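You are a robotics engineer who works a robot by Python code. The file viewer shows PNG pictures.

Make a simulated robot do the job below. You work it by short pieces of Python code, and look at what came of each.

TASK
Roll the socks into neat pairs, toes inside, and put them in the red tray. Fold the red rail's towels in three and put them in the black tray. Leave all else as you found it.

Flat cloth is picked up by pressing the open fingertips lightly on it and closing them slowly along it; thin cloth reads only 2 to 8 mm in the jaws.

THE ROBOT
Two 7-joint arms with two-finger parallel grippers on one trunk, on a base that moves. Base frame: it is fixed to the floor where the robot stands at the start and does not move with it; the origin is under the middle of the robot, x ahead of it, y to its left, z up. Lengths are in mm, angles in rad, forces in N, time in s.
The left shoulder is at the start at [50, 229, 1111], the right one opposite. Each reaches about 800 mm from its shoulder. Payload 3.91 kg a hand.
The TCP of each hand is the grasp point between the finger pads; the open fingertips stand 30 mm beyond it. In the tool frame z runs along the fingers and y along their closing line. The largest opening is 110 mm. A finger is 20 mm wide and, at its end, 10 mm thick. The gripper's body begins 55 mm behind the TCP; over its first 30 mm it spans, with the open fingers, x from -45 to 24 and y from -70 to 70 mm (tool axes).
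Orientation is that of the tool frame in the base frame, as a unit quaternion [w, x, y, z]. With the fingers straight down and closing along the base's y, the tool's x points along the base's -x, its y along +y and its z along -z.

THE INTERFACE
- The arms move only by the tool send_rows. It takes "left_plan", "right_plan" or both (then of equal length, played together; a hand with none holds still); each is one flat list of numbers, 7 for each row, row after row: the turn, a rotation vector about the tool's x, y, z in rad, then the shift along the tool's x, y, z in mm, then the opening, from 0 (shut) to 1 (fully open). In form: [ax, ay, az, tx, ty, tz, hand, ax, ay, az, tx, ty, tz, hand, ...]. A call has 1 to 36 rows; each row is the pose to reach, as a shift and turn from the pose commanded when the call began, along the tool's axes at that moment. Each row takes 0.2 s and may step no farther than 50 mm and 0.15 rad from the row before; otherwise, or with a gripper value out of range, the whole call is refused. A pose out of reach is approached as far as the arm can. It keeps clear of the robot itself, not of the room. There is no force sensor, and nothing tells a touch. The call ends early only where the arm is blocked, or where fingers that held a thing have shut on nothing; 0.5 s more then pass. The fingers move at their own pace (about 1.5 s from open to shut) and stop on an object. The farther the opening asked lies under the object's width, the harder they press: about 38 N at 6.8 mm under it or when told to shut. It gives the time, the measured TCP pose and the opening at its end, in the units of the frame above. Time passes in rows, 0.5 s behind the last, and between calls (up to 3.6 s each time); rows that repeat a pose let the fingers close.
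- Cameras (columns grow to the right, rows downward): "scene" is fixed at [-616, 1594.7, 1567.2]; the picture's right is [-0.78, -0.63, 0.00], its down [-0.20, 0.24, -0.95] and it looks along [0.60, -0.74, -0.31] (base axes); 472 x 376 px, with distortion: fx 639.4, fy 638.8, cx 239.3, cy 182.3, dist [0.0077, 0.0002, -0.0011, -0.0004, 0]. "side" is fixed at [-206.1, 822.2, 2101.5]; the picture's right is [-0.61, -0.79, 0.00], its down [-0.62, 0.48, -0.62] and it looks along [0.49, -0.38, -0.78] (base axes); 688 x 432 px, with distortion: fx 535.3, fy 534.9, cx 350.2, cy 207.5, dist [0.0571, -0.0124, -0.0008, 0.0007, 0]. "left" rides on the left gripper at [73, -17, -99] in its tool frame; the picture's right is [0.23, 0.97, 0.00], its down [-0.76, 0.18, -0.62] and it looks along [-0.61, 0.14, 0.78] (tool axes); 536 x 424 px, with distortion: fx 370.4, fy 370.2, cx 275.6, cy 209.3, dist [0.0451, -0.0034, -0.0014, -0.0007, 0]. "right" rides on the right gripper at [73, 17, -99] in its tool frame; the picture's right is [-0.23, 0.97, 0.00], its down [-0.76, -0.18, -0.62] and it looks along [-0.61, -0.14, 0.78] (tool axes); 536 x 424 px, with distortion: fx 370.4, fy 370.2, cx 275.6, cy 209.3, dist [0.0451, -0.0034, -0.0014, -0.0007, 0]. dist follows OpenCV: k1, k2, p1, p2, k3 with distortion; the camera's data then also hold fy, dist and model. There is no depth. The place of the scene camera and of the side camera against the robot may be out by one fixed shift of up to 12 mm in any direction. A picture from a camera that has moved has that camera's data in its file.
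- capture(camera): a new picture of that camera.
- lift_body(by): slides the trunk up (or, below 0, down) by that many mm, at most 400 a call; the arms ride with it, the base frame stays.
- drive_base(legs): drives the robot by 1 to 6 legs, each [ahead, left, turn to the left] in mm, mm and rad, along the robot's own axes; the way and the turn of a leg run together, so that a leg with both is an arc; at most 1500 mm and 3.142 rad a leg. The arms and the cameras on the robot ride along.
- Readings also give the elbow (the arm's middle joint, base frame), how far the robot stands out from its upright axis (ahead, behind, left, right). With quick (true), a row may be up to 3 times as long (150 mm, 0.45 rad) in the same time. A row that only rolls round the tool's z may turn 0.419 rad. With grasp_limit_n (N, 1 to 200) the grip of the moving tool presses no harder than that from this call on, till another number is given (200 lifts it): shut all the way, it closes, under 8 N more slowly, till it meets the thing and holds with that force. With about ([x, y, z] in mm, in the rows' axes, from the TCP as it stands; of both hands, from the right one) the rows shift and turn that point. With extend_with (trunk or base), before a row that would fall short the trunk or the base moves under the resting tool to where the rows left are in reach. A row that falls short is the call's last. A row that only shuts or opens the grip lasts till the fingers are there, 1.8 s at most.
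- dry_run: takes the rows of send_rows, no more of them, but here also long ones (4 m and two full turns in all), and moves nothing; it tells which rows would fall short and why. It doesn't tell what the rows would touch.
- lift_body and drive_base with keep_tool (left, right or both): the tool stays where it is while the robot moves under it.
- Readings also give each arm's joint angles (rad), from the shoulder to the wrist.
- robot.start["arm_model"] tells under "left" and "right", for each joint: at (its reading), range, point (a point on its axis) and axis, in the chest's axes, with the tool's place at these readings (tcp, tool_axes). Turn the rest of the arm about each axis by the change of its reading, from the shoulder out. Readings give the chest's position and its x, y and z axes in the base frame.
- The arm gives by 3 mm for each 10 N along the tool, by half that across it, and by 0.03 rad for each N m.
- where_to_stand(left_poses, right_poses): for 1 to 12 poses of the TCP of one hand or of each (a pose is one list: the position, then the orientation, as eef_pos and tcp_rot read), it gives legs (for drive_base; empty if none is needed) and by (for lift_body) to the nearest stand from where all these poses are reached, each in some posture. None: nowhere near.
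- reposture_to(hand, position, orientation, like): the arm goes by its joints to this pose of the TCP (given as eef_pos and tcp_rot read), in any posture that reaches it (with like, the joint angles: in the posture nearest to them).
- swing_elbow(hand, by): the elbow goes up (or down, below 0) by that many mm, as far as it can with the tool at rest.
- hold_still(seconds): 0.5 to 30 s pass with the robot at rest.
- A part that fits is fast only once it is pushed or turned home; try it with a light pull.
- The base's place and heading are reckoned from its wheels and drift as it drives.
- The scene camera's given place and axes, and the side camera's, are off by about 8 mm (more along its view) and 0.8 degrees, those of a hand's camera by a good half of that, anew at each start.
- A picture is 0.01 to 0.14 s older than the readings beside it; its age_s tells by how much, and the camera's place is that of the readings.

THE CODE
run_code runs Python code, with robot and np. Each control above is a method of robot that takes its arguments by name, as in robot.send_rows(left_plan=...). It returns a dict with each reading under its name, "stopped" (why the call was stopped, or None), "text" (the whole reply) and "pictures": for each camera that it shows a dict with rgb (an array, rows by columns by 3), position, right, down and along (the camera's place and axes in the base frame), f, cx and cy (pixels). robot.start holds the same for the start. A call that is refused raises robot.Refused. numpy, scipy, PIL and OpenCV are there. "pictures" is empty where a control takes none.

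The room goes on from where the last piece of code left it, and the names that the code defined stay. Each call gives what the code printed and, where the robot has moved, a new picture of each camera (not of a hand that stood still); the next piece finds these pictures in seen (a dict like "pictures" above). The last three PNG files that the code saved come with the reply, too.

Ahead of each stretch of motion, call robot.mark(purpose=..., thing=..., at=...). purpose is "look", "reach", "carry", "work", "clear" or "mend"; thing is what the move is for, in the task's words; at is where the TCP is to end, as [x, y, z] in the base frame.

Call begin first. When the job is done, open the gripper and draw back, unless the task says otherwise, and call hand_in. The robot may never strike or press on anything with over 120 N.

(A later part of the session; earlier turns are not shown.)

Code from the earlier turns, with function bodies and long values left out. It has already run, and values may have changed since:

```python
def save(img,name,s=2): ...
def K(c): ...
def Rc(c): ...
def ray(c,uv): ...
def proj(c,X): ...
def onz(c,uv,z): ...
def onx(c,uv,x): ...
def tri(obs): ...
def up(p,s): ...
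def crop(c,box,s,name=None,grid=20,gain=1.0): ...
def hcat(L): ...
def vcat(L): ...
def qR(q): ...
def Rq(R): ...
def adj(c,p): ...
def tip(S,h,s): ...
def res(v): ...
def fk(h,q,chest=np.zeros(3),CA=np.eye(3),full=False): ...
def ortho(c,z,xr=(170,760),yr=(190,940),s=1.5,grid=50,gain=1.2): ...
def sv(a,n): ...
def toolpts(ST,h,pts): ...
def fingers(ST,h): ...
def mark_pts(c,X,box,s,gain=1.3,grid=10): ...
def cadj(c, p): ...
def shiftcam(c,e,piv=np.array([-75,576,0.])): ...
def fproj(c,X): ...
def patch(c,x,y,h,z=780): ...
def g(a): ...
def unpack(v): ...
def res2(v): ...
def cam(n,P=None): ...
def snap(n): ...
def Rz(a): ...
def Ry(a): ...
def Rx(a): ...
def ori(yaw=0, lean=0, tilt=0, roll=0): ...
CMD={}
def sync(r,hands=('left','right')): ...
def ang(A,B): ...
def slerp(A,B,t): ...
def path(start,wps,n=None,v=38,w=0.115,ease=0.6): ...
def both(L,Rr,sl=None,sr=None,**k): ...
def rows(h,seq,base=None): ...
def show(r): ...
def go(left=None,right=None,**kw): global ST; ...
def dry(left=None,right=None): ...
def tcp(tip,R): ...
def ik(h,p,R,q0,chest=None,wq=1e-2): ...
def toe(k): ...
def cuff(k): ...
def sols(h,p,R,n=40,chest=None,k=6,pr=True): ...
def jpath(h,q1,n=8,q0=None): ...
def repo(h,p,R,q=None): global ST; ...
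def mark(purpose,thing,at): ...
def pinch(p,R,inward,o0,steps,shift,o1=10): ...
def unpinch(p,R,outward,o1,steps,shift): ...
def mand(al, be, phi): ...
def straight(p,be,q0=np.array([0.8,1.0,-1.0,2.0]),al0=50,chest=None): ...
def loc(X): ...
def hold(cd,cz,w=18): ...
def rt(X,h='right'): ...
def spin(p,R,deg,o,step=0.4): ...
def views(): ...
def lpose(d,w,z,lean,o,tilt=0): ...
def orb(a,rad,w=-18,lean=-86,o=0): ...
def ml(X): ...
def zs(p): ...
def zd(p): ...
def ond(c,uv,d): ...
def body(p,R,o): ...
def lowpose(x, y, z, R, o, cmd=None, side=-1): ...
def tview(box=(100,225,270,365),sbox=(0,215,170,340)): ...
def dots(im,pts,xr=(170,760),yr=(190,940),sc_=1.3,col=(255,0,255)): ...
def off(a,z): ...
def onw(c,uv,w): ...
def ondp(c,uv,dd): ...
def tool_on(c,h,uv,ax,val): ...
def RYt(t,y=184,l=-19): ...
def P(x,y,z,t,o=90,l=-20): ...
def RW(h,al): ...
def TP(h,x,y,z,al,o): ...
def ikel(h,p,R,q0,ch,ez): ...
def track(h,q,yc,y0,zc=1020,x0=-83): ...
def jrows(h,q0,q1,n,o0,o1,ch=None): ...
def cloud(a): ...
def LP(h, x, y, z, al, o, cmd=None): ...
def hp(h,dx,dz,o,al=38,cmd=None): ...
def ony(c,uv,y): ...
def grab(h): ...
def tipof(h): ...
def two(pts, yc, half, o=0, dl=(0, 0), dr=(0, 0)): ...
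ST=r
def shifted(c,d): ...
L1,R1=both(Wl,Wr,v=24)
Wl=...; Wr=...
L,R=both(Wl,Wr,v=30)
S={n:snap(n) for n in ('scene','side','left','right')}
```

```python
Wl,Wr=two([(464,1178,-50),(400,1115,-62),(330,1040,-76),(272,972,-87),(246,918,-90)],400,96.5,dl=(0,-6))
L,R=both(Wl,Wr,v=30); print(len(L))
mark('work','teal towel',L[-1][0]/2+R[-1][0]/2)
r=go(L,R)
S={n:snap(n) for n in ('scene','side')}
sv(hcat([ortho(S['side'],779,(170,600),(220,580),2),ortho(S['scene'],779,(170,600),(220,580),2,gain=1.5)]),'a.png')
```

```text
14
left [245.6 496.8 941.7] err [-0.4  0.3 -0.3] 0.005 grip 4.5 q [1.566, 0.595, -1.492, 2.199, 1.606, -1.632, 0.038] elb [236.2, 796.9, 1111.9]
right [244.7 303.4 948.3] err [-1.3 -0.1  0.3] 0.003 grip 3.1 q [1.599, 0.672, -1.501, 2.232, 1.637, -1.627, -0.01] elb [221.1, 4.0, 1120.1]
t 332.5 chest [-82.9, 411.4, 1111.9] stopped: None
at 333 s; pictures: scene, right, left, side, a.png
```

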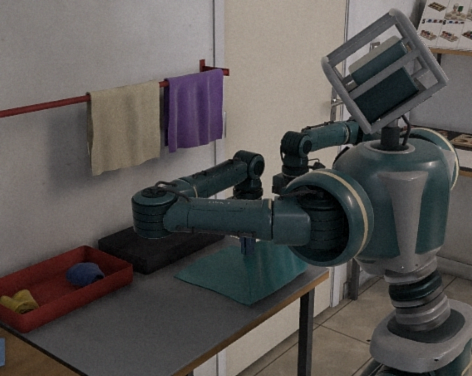

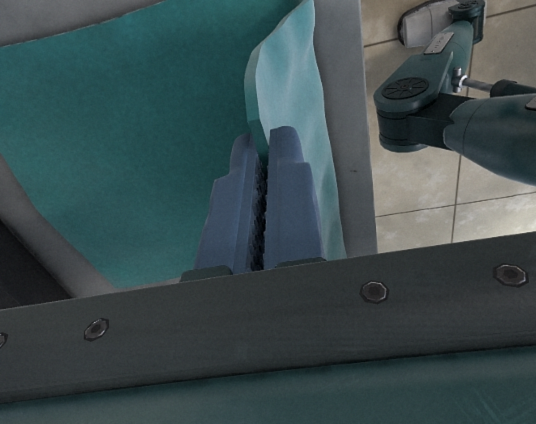

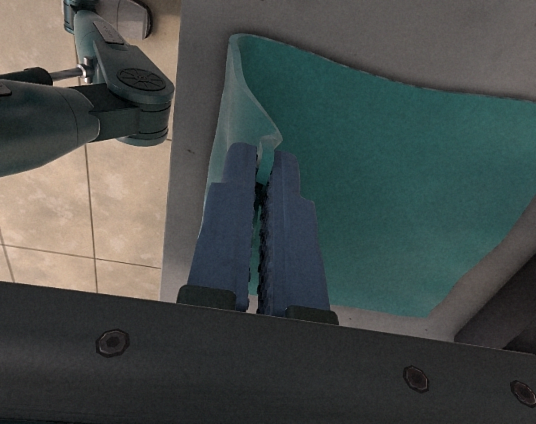

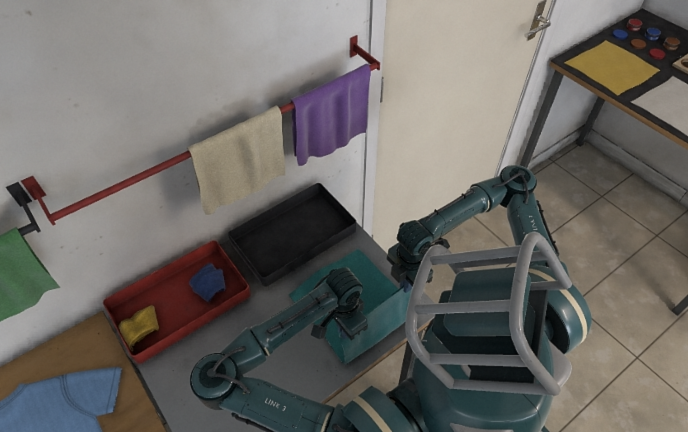

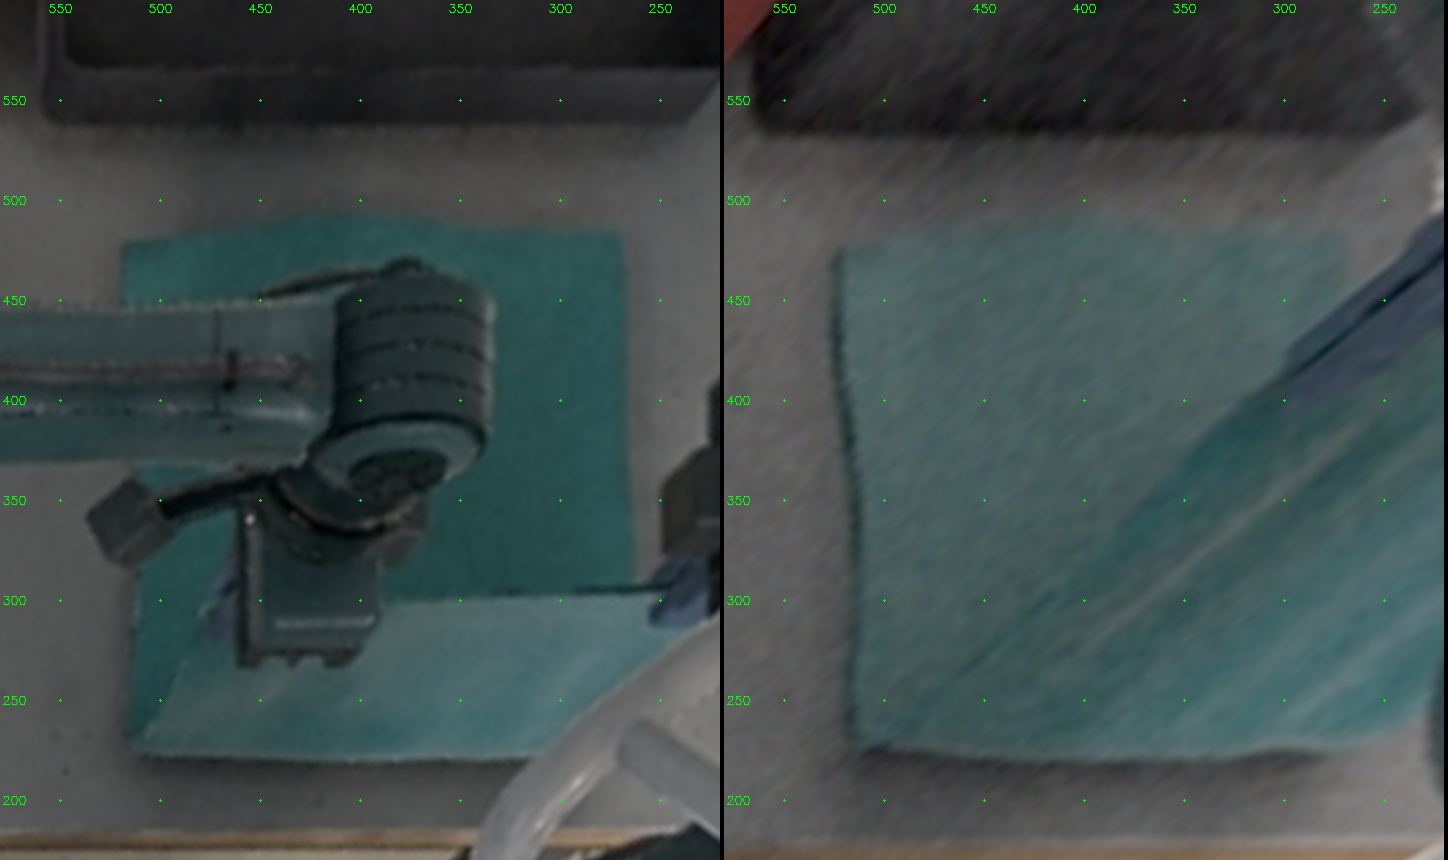

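```python
S={n:snap(n) for n in ('scene','side','left','right')}
sv(hcat([ortho(S['left'],780,(170,600),(220,580),2,gain=1.5),ortho(S['right'],780,(170,600),(220,580),2,gain=1.5)]),'a.png')
sv(crop(S['scene'],(165,225,325,315),7,grid=10,gain=1.6),'b.png')
for uv in [(176,277),(249,306),(246,285),(243,262),(243,255)]: print(uv,ony(S['scene'],uv,516))
```

```text
(176, 277) [470.23 516.   774.39]
(249, 306) [223.58 516.   778.79]
(246, 285) [233.72 516.   832.35]
(243, 262) [243.8  516.   890.37]
(243, 255) [244.05 516.   908.7 ]
at 333 s; pictures: a.png, b.png
```

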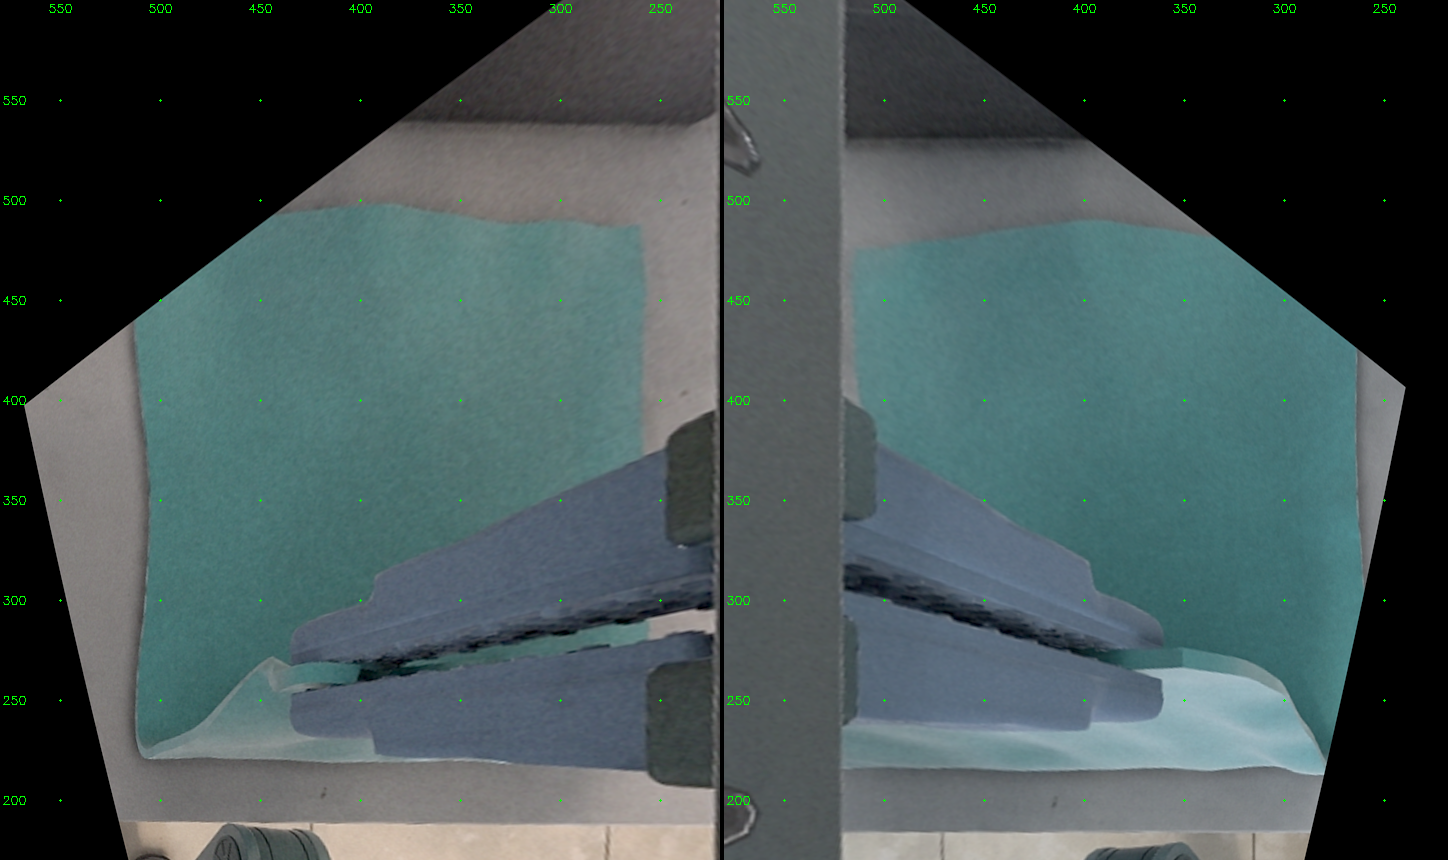

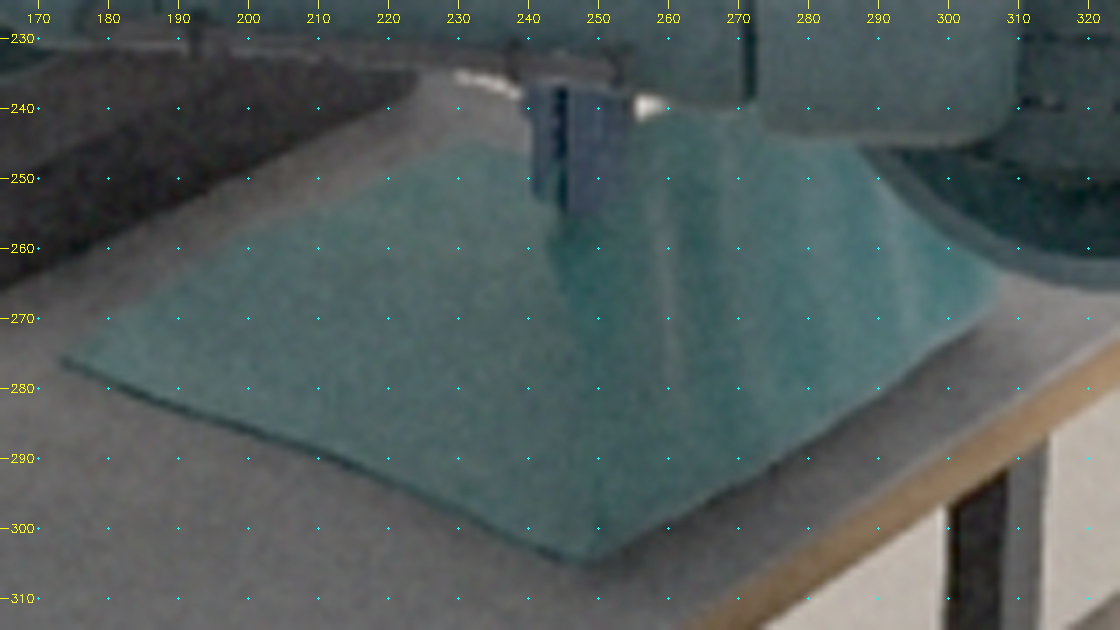

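```python
Wl=[TP('left',226,495.5,895,-90,0),TP('left',250,495,874,-94,0),TP('left',293,494.5,830,-101,0),TP('left',317,494.5,794,-106,0)]
Wr=[TP('right',230,302.5,903,-90,0),TP('right',257,302,880,-94,0),TP('right',303,301.5,833,-101,0),TP('right',328,301.5,794,-106,0)]
L,R=both(Wl,Wr,v=22); print(len(L)); d=dry(L,R)
if 'every row' in d['text']:
    mark('work','teal towel',L[-1][0]/2+R[-1][0]/2)
    r=go(L,R)
    S={n:snap(n) for n in ('scene','side','left','right')}
    sv(hcat([ortho(S['side'],781,(170,600),(220,580),2),ortho(S['scene'],781,(170,600),(220,580),2,gain=1.5)]),'a.png')
```

```text
9
every row is in reach
left [325.6 494.9 822.9] err [0.33 0.4  0.06] 0.004 grip 4.5 q [1.339, 0.468, -1.599, 1.623, 1.616, -1.564, -0.415] elb [245.9, 760.9, 1045.0]
right [335.5 301.7 822.6] err [-0.77  0.2  -0.24] 0.003 grip 3.1 q [1.37, 0.522, -1.634, 1.616, 1.637, -1.543, -0.483] elb [239.0, 45.1, 1055.0]
t 335.6 chest [-83.1, 411.4, 1111.6] stopped: None
at 336 s; pictures: scene, right, left, side, a.png
```

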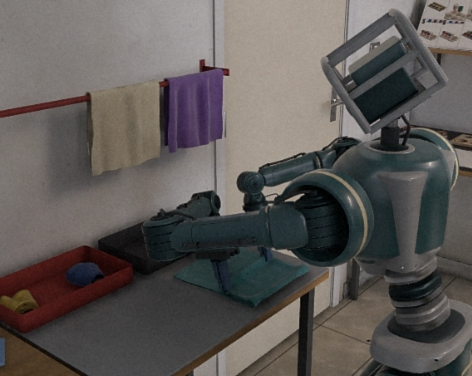

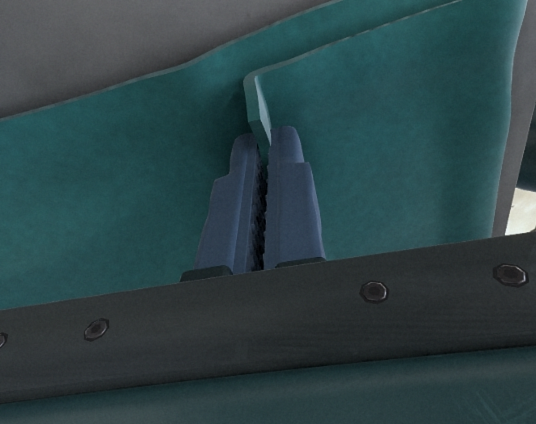

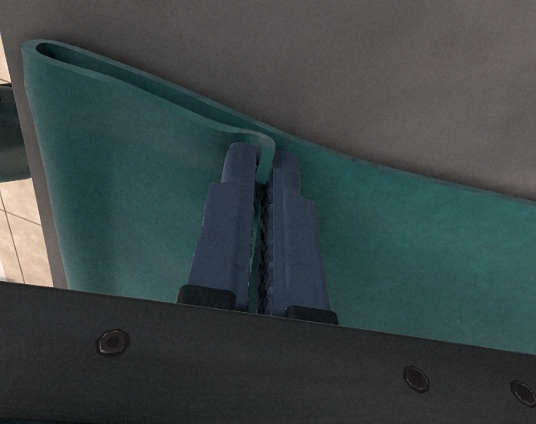

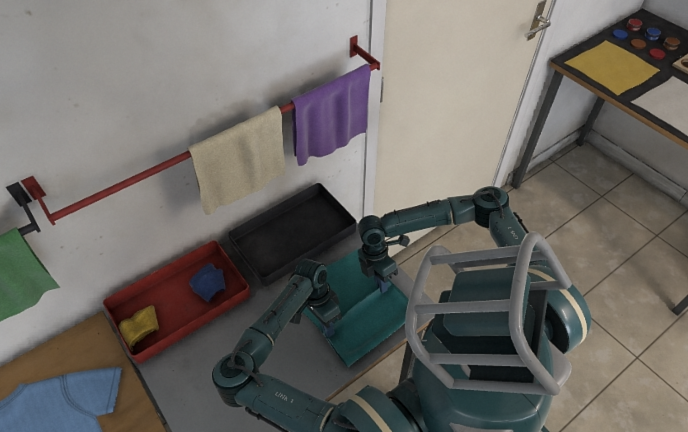

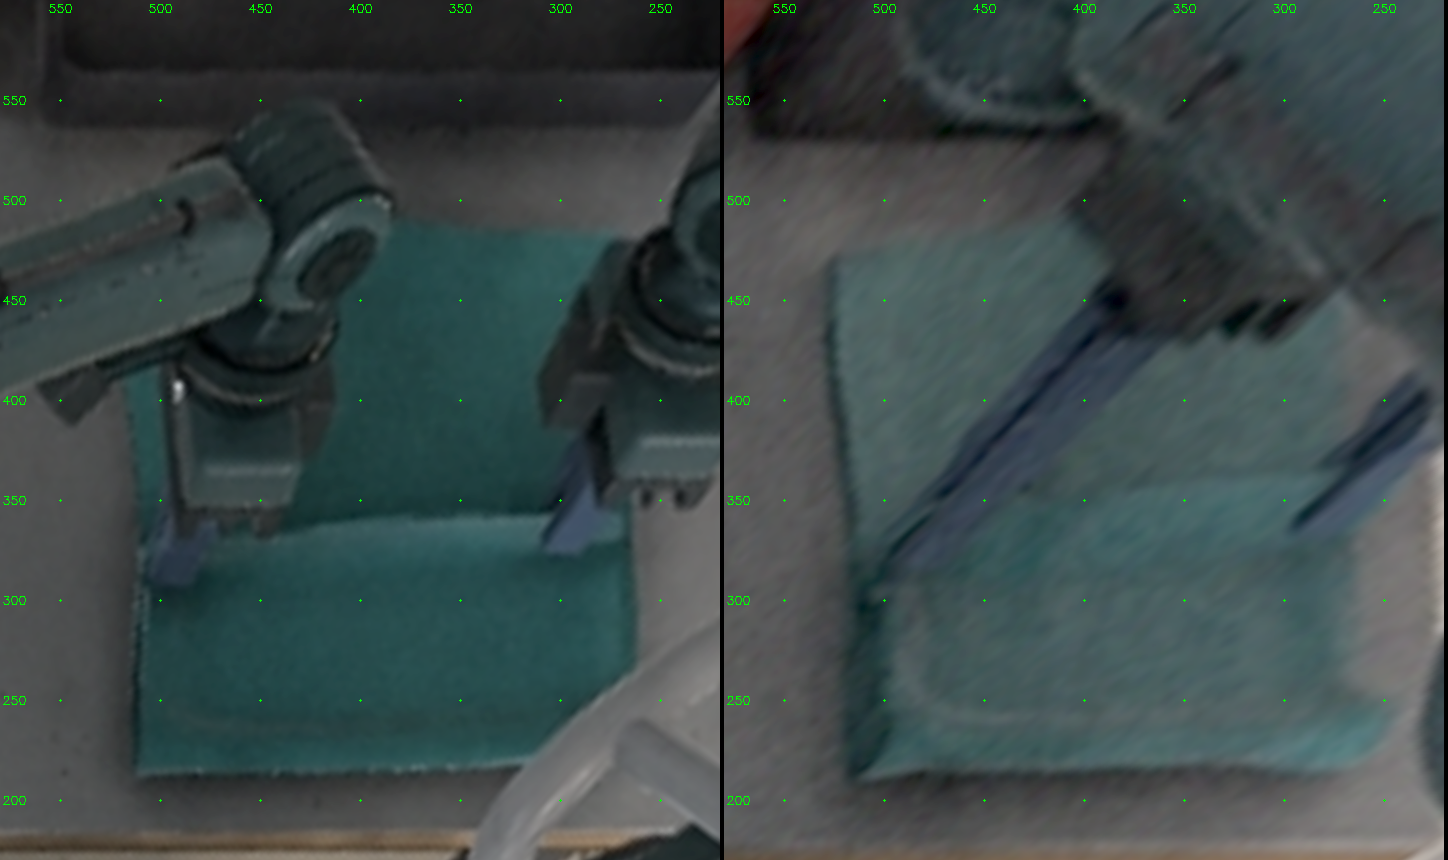

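```python
def cur(h,o): return (CMD[h][0].copy(),CMD[h][1].copy(),o)
L0=[cur('left',24)]; R0=[cur('right',24)]
Wl=[TP('left',326,494.5,812,-104,34),TP('left',385,496,835,-98,34),TP('left',459,499,803,-90,34)]
Wr=[TP('right',337,301.5,812,-104,34),TP('right',392,297,835,-98,34),TP('right',462,291,803,-90,34)]
L,R=both(Wl,Wr,sl=L0[0],sr=R0[0],v=28); print(len(L))
mark('clear','teal towel',L0[-1][0]/2+R0[-1][0]/2)
r=go(L0,R0,grasp_limit_n=200)
mark('reach','teal towel',L[-1][0]/2+R[-1][0]/2)
r=go(L,R)
S={n:snap(n) for n in ('scene','side','left','right')}
sv(hcat([ortho(S['left'],780,(380,560),(420,560),4,grid=20,gain=1.5),ortho(S['right'],780,(380,560),(230,370),4,grid=20,gain=1.5)]),'a.png')
sv(hcat([ortho(S['side'],781,(170,600),(220,580),2),ortho(S['scene'],781,(170,600),(220,580),2,gain=1.5)]),'b.png')
```

```text
7
left [325.5 495.  822.8] err [ 0.23  0.5  -0.04] 0.003 grip 23.8 q [1.339, 0.468, -1.599, 1.625, 1.614, -1.564, -0.414] elb [245.9, 762.0, 1045.2]
right [335.4 301.6 822.4] err [-0.87  0.1  -0.44] 0.003 grip 24.1 q [1.37, 0.522, -1.634, 1.62, 1.635, -1.543, -0.482] elb [239.1, 44.0, 1054.9]
t 336.1 chest [-82.8, 411.4, 1111.6] stopped: None
left [459.1 499.2 832.8] err [ 0.1  0.2 -0.2] 0.003 grip 33.6 q [1.407, 0.339, -1.593, 1.246, 1.447, -1.449, -0.651] elb [263.0, 724.0, 1061.9]
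right [460.9 290.7 832.2] err [-1.1 -0.3 -0.8] 0.004 grip 33.9 q [1.426, 0.41, -1.625, 1.274, 1.478, -1.426, -0.7] elb [255.0, 76.0, 1067.9]
t 338.0 chest [-82.9, 411.5, 1111.2] stopped: None
at 338 s; pictures: scene, right, left, side, a.png, b.png
```

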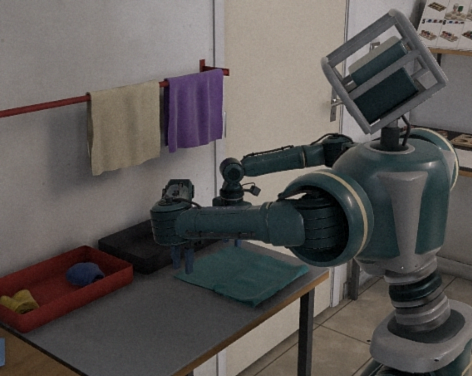

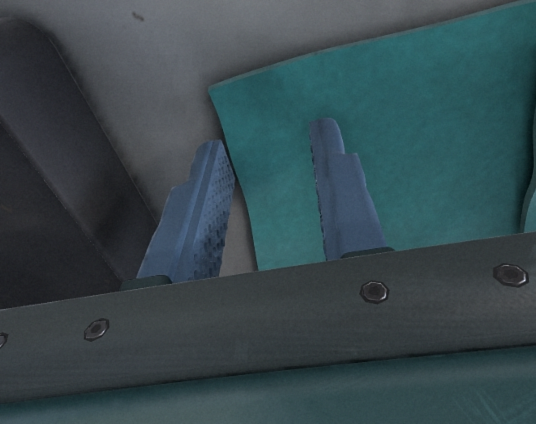

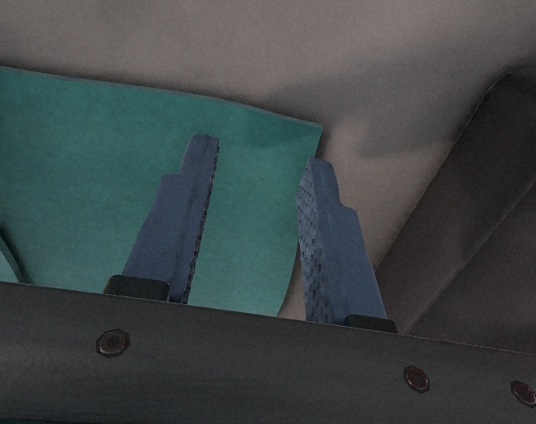

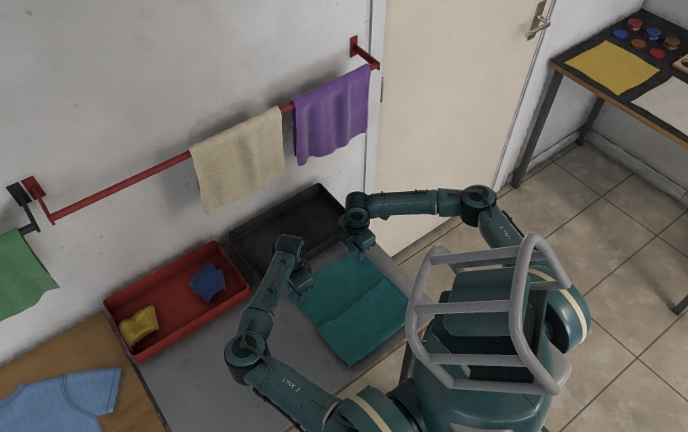

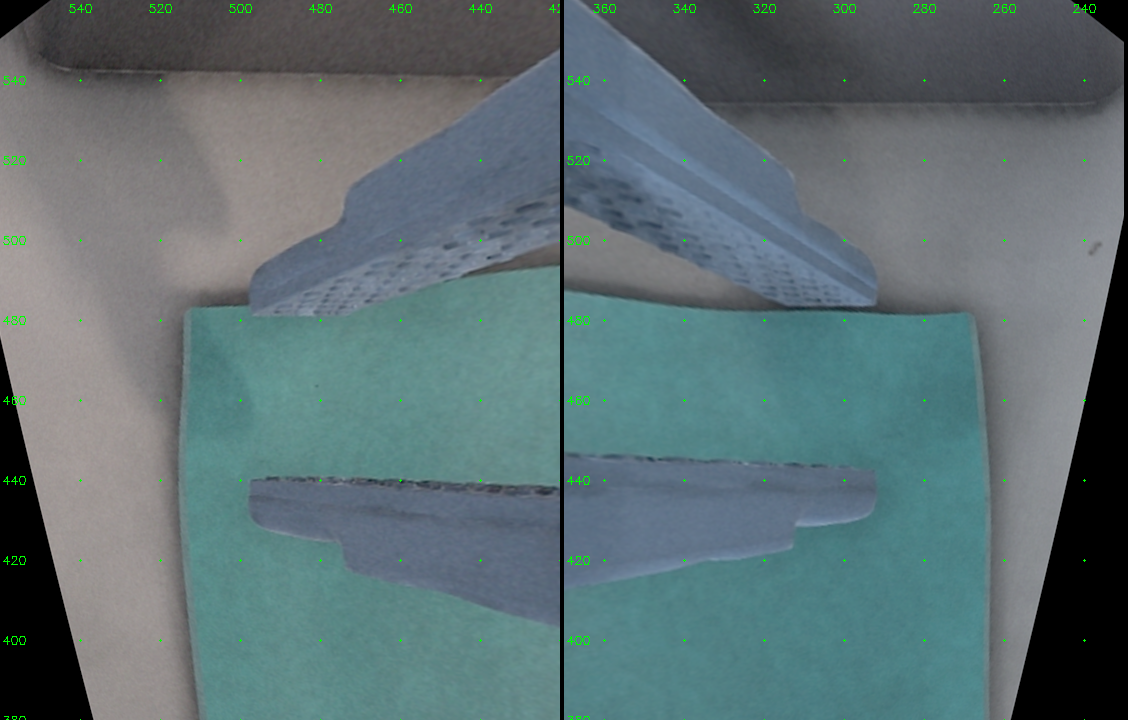

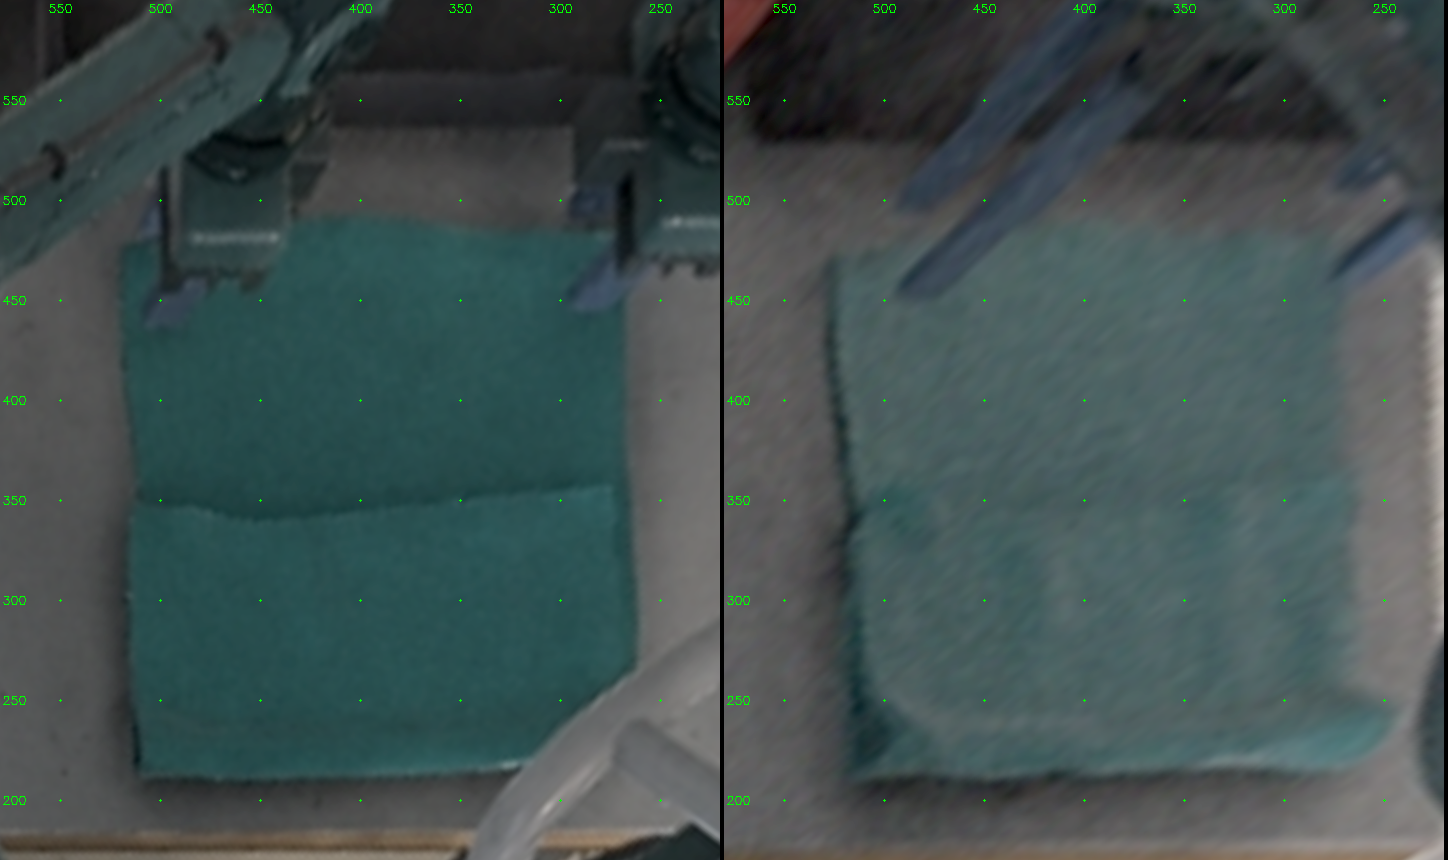

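```python
Wl=[TP('left',462,494,787,-90,34),TP('left',462,494,779,-90,34)]
Wr=[TP('right',461.5,287,787,-90,34),TP('right',461.5,287,779,-90,34)]
mark('reach','teal towel',Wl[-1][0]/2+Wr[-1][0]/2)
r=go(Wl,Wr)
```

```text
left [462.7 494.1 814.2] err [0.7 0.1 5.2] 0.003 grip 33.6 q [1.374, 0.305, -1.599, 1.19, 1.424, -1.419, -0.67] elb [263.1, 714.0, 1052.1]
right [460.6 287.1 811.5] err [-0.9  0.1  2.5] 0.003 grip 33.9 q [1.388, 0.408, -1.634, 1.253, 1.454, -1.389, -0.712] elb [253.9, 77.1, 1057.0]
t 338.9 chest [-84.0, 411.4, 1111.4] stopped: None
at 339 s; pictures: scene, right, left, side
```

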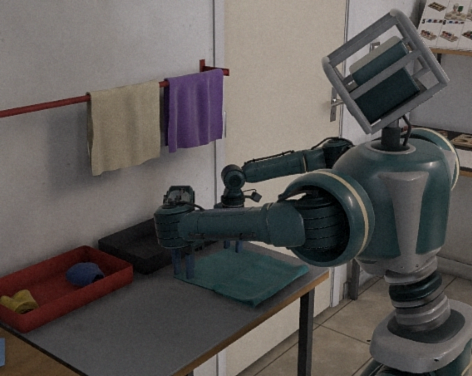

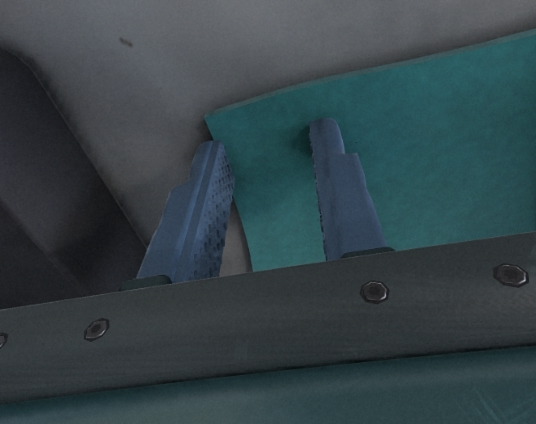

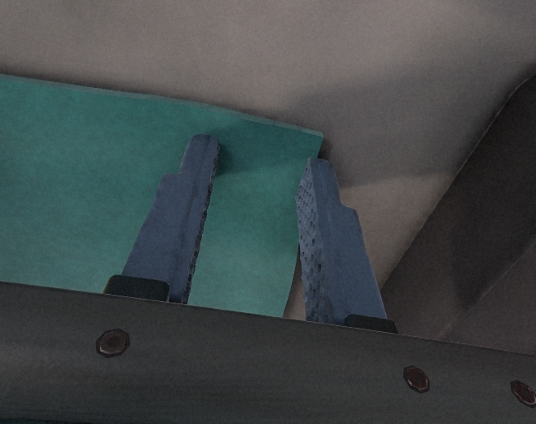

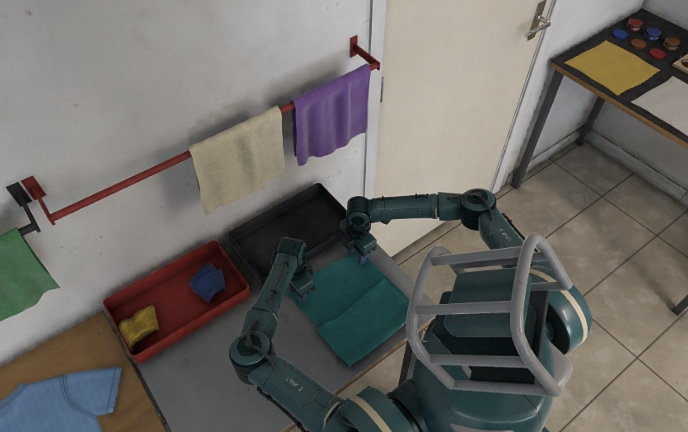

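```python
L=[TP('left',462,494,782,-90,o) for o in (30,24,18,12,0,0)]
R=[TP('right',461.5,287,779.5,-90,o) for o in (30,24,18,12,0,0)]
mark('work','teal towel',L[-1][0]/2+R[-1][0]/2)
r=go(L,R,grasp_limit_n=20)
S={n:snap(n) for n in ('left','right')}
sv(hcat([crop(S['left'],(150,70,390,310),3,grid=20,gain=1.5),crop(S['right'],(150,50,390,290),3,grid=20,gain=1.5)]),'c.png')
```

```text
left [462.8 493.5 815. ] err [ 0.8 -0.5  3. ] 0.008 grip 3.8 q [1.388, 0.309, -1.623, 1.197, 1.445, -1.4, -0.663] elb [263.9, 715.0, 1056.2]
right [460.8 287.8 812. ] err [-0.7  0.8  2.5] 0.004 grip 3.1 q [1.388, 0.407, -1.63, 1.253, 1.452, -1.393, -0.714] elb [253.9, 77.1, 1057.0]
t 342.3 chest [-83.5, 411.3, 1111.3] stopped: None
at 342 s; pictures: scene, right, left, side, c.png
```

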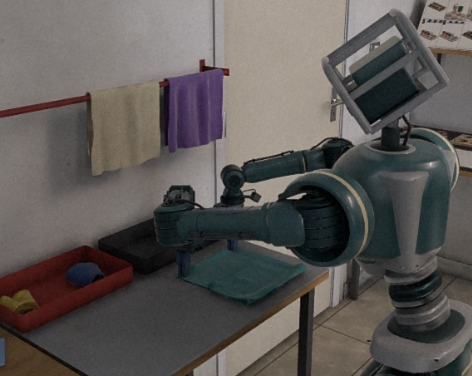

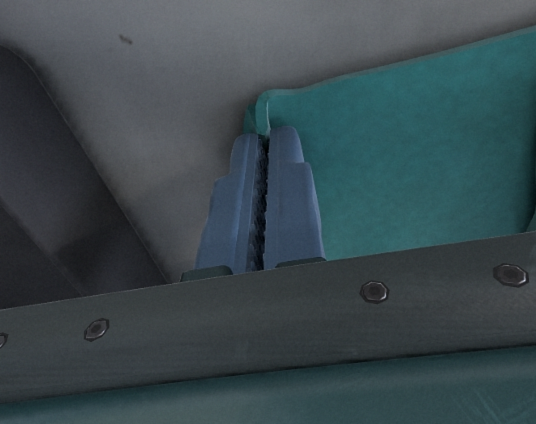

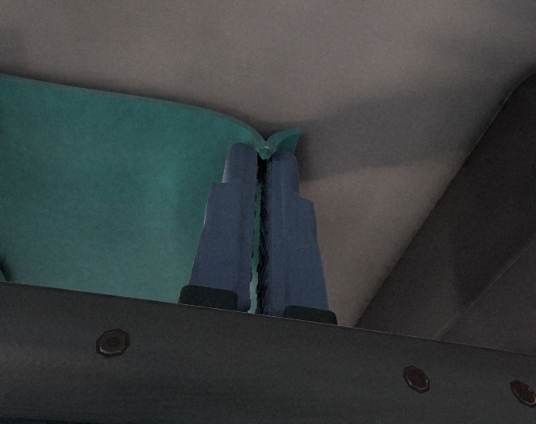

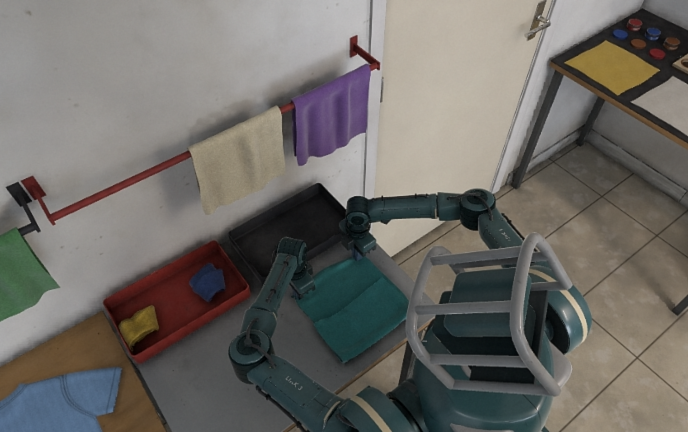

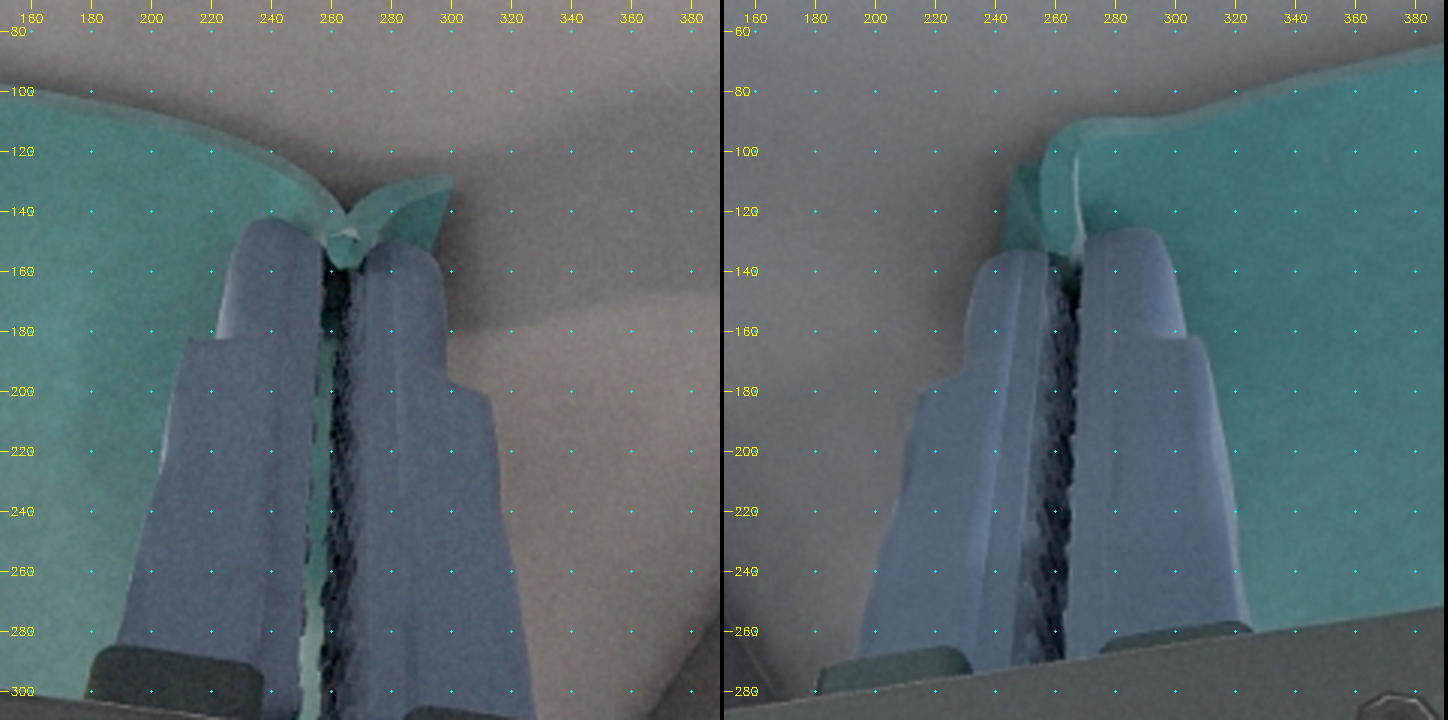

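```python
show(ST)
S={n:snap(n) for n in ('scene','side','left','right')}
sv(hcat([ortho(S['side'],783,(170,600),(220,580),2),ortho(S['scene'],783,(170,600),(220,580),2,gain=1.5)]),'b.png')
```

```text
left [462.8 493.5 815. ] err [ 0.8 -0.5  3. ] 0.008 grip 3.8 q [1.388, 0.309, -1.623, 1.197, 1.445, -1.4, -0.663] elb [263.9, 715.0, 1056.2]
right [460.8 287.8 812. ] err [-0.7  0.8  2.5] 0.004 grip 3.1 q [1.388, 0.407, -1.63, 1.253, 1.452, -1.393, -0.714] elb [253.9, 77.1, 1057.0]
t 342.3 chest [-83.5, 411.3, 1111.3] stopped: None
at 342 s; pictures: b.png
```

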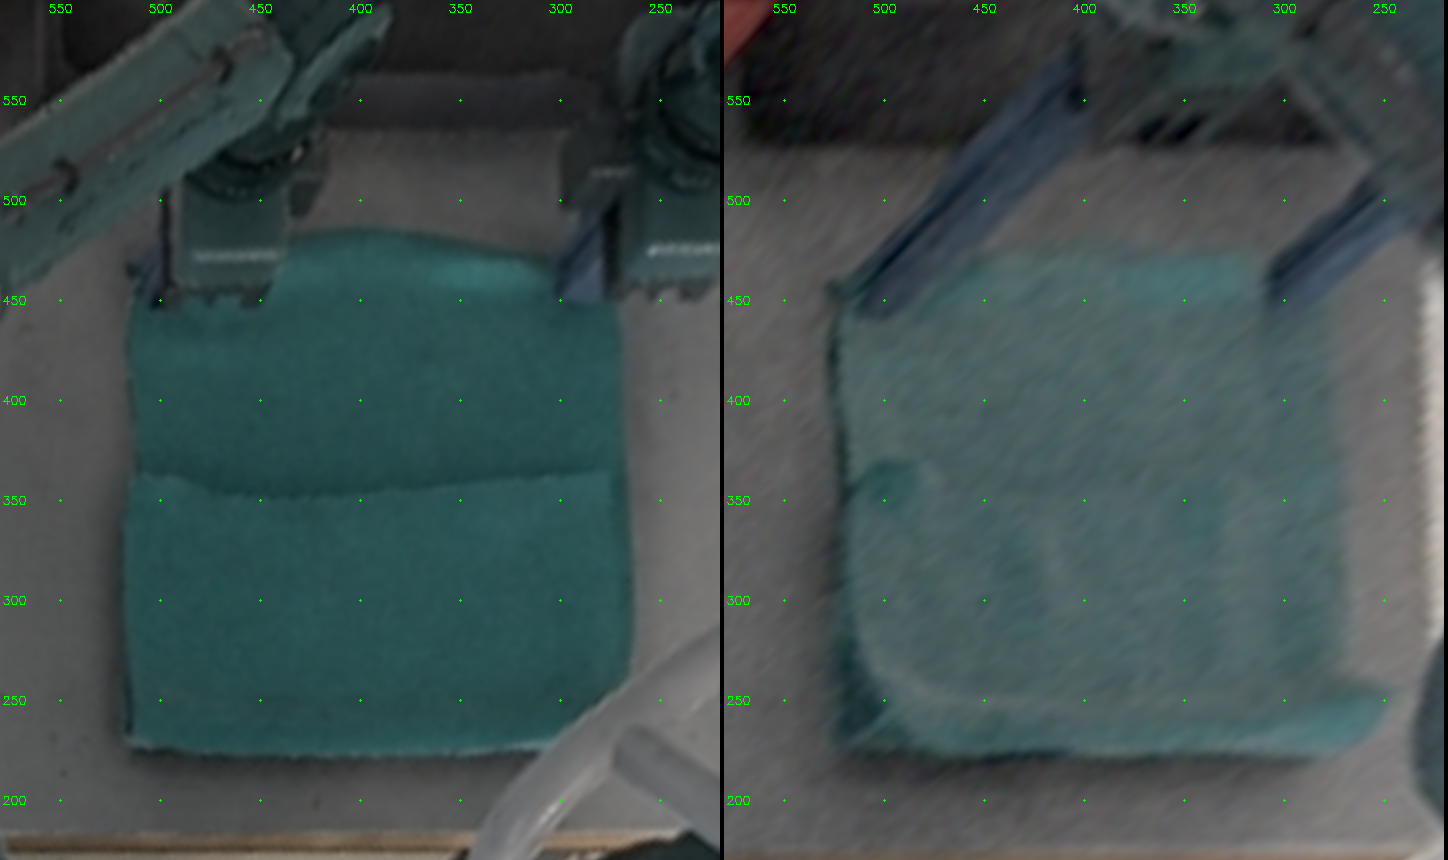

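```python
pts=[(452,812,-90),(425,848,-88),(365,872,-84),(310,852,-79),(283,822,-76),(275,801,-75)]
Wl=[TP('left',x,494-1.5*i/5,z+2,a,0) for i,(x,z,a) in enumerate(pts)]
Wr=[TP('right',x+1,287-1*i/5,z,a,0) for i,(x,z,a) in enumerate(pts)]
L,R=both(Wl,Wr,v=24); print(len(L)); d=dry(L,R)
if 'every row' in d['text']:
    mark('work','teal towel',L[-1][0]/2+R[-1][0]/2)
    r=go(L,R)
    S={n:snap(n) for n in ('scene','side','left','right')}
    sv(hcat([ortho(S['side'],786,(170,600),(220,580),2),ortho(S['scene'],786,(170,600),(220,580),2,gain=1.5)]),'b.png')
```

```text
13
every row is in reach
left [267.2 492.5 833.3] err [-0.04  0.    1.32] 0.009 grip 3.5 q [1.381, 0.574, -1.742, 2.227, 1.014, -1.482, 0.145] elb [233.9, 791.9, 1057.1]
right [266.4 286.8 830.2] err [-1.84  0.8   0.22] 0.005 grip 3.1 q [1.391, 0.728, -1.768, 2.288, 0.997, -1.433, 0.059] elb [205.8, -9.9, 1063.9]
t 345.3 chest [-82.9, 411.2, 1111.3] stopped: None
at 345 s; pictures: scene, right, left, side, b.png
```

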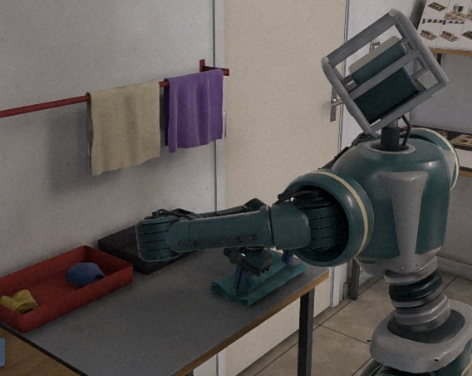

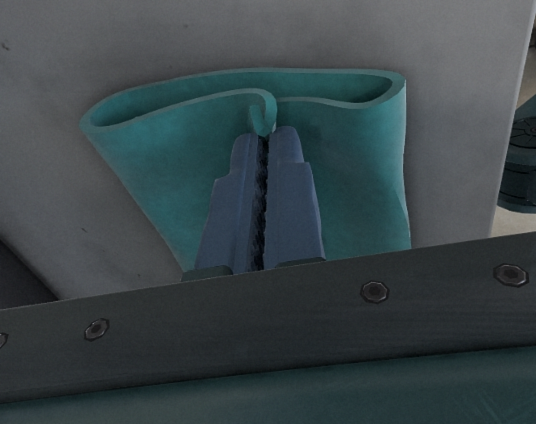

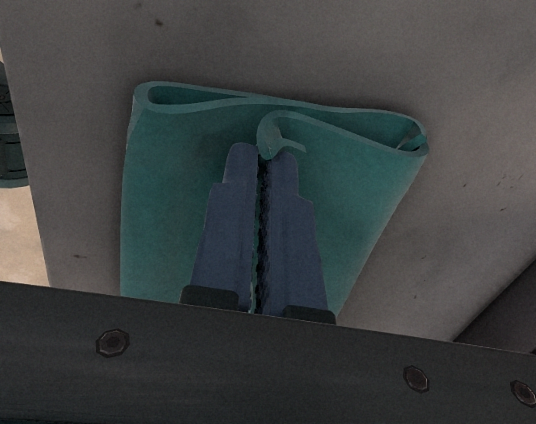

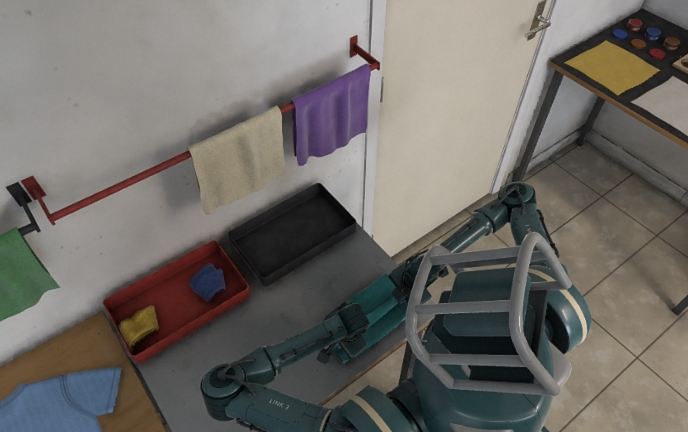

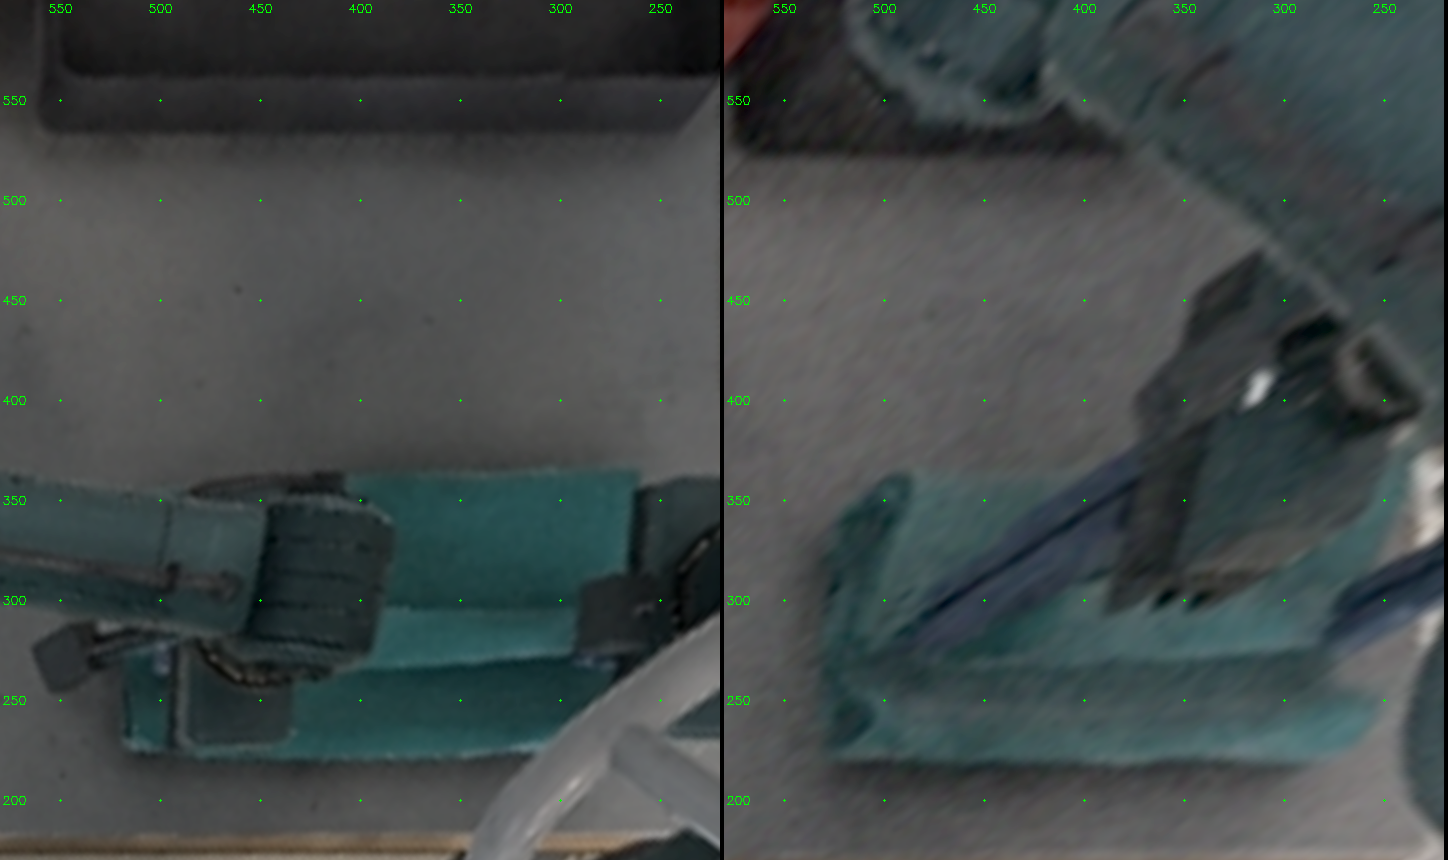

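```python
sv(vcat([crop(S['left'],(100,50,460,230),3,grid=20,gain=1.6),crop(S['right'],(60,40,420,220),3,grid=20,gain=1.6)]),'c.png')
for uv in [(135,93),(426,140),(407,145),(270,112),(305,148),(150,85),(150,112)]: print('L',uv,ony(S['left'],uv,513))
for uv in [(80,125),(405,85),(275,95),(390,70),(385,105),(95,135)]: print('R',uv,ony(S['right'],uv,266))
```

```text
L (135, 93) [229.09 513.   791.95]
L (426, 140) [343.27 513.   806.05]
L (407, 145) [330.21 513.   811.61]
L (270, 112) [276.89 513.   794.8 ]
L (305, 148) [283.12 513.   819.51]
L (150, 85) [234.02 513.   783.9 ]
L (150, 112) [233.63 513.   804.54]
R (80, 125) [353.12 266.   806.14]
R (405, 85) [221.55 266.   799.84]
R (275, 95) [267.36 266.   795.8 ]
R (390, 70) [226.69 266.   785.63]
R (385, 105) [227.12 266.   812.75]
R (95, 135) [337.25 266.   816.45]
at 345 s; pictures: c.png
```

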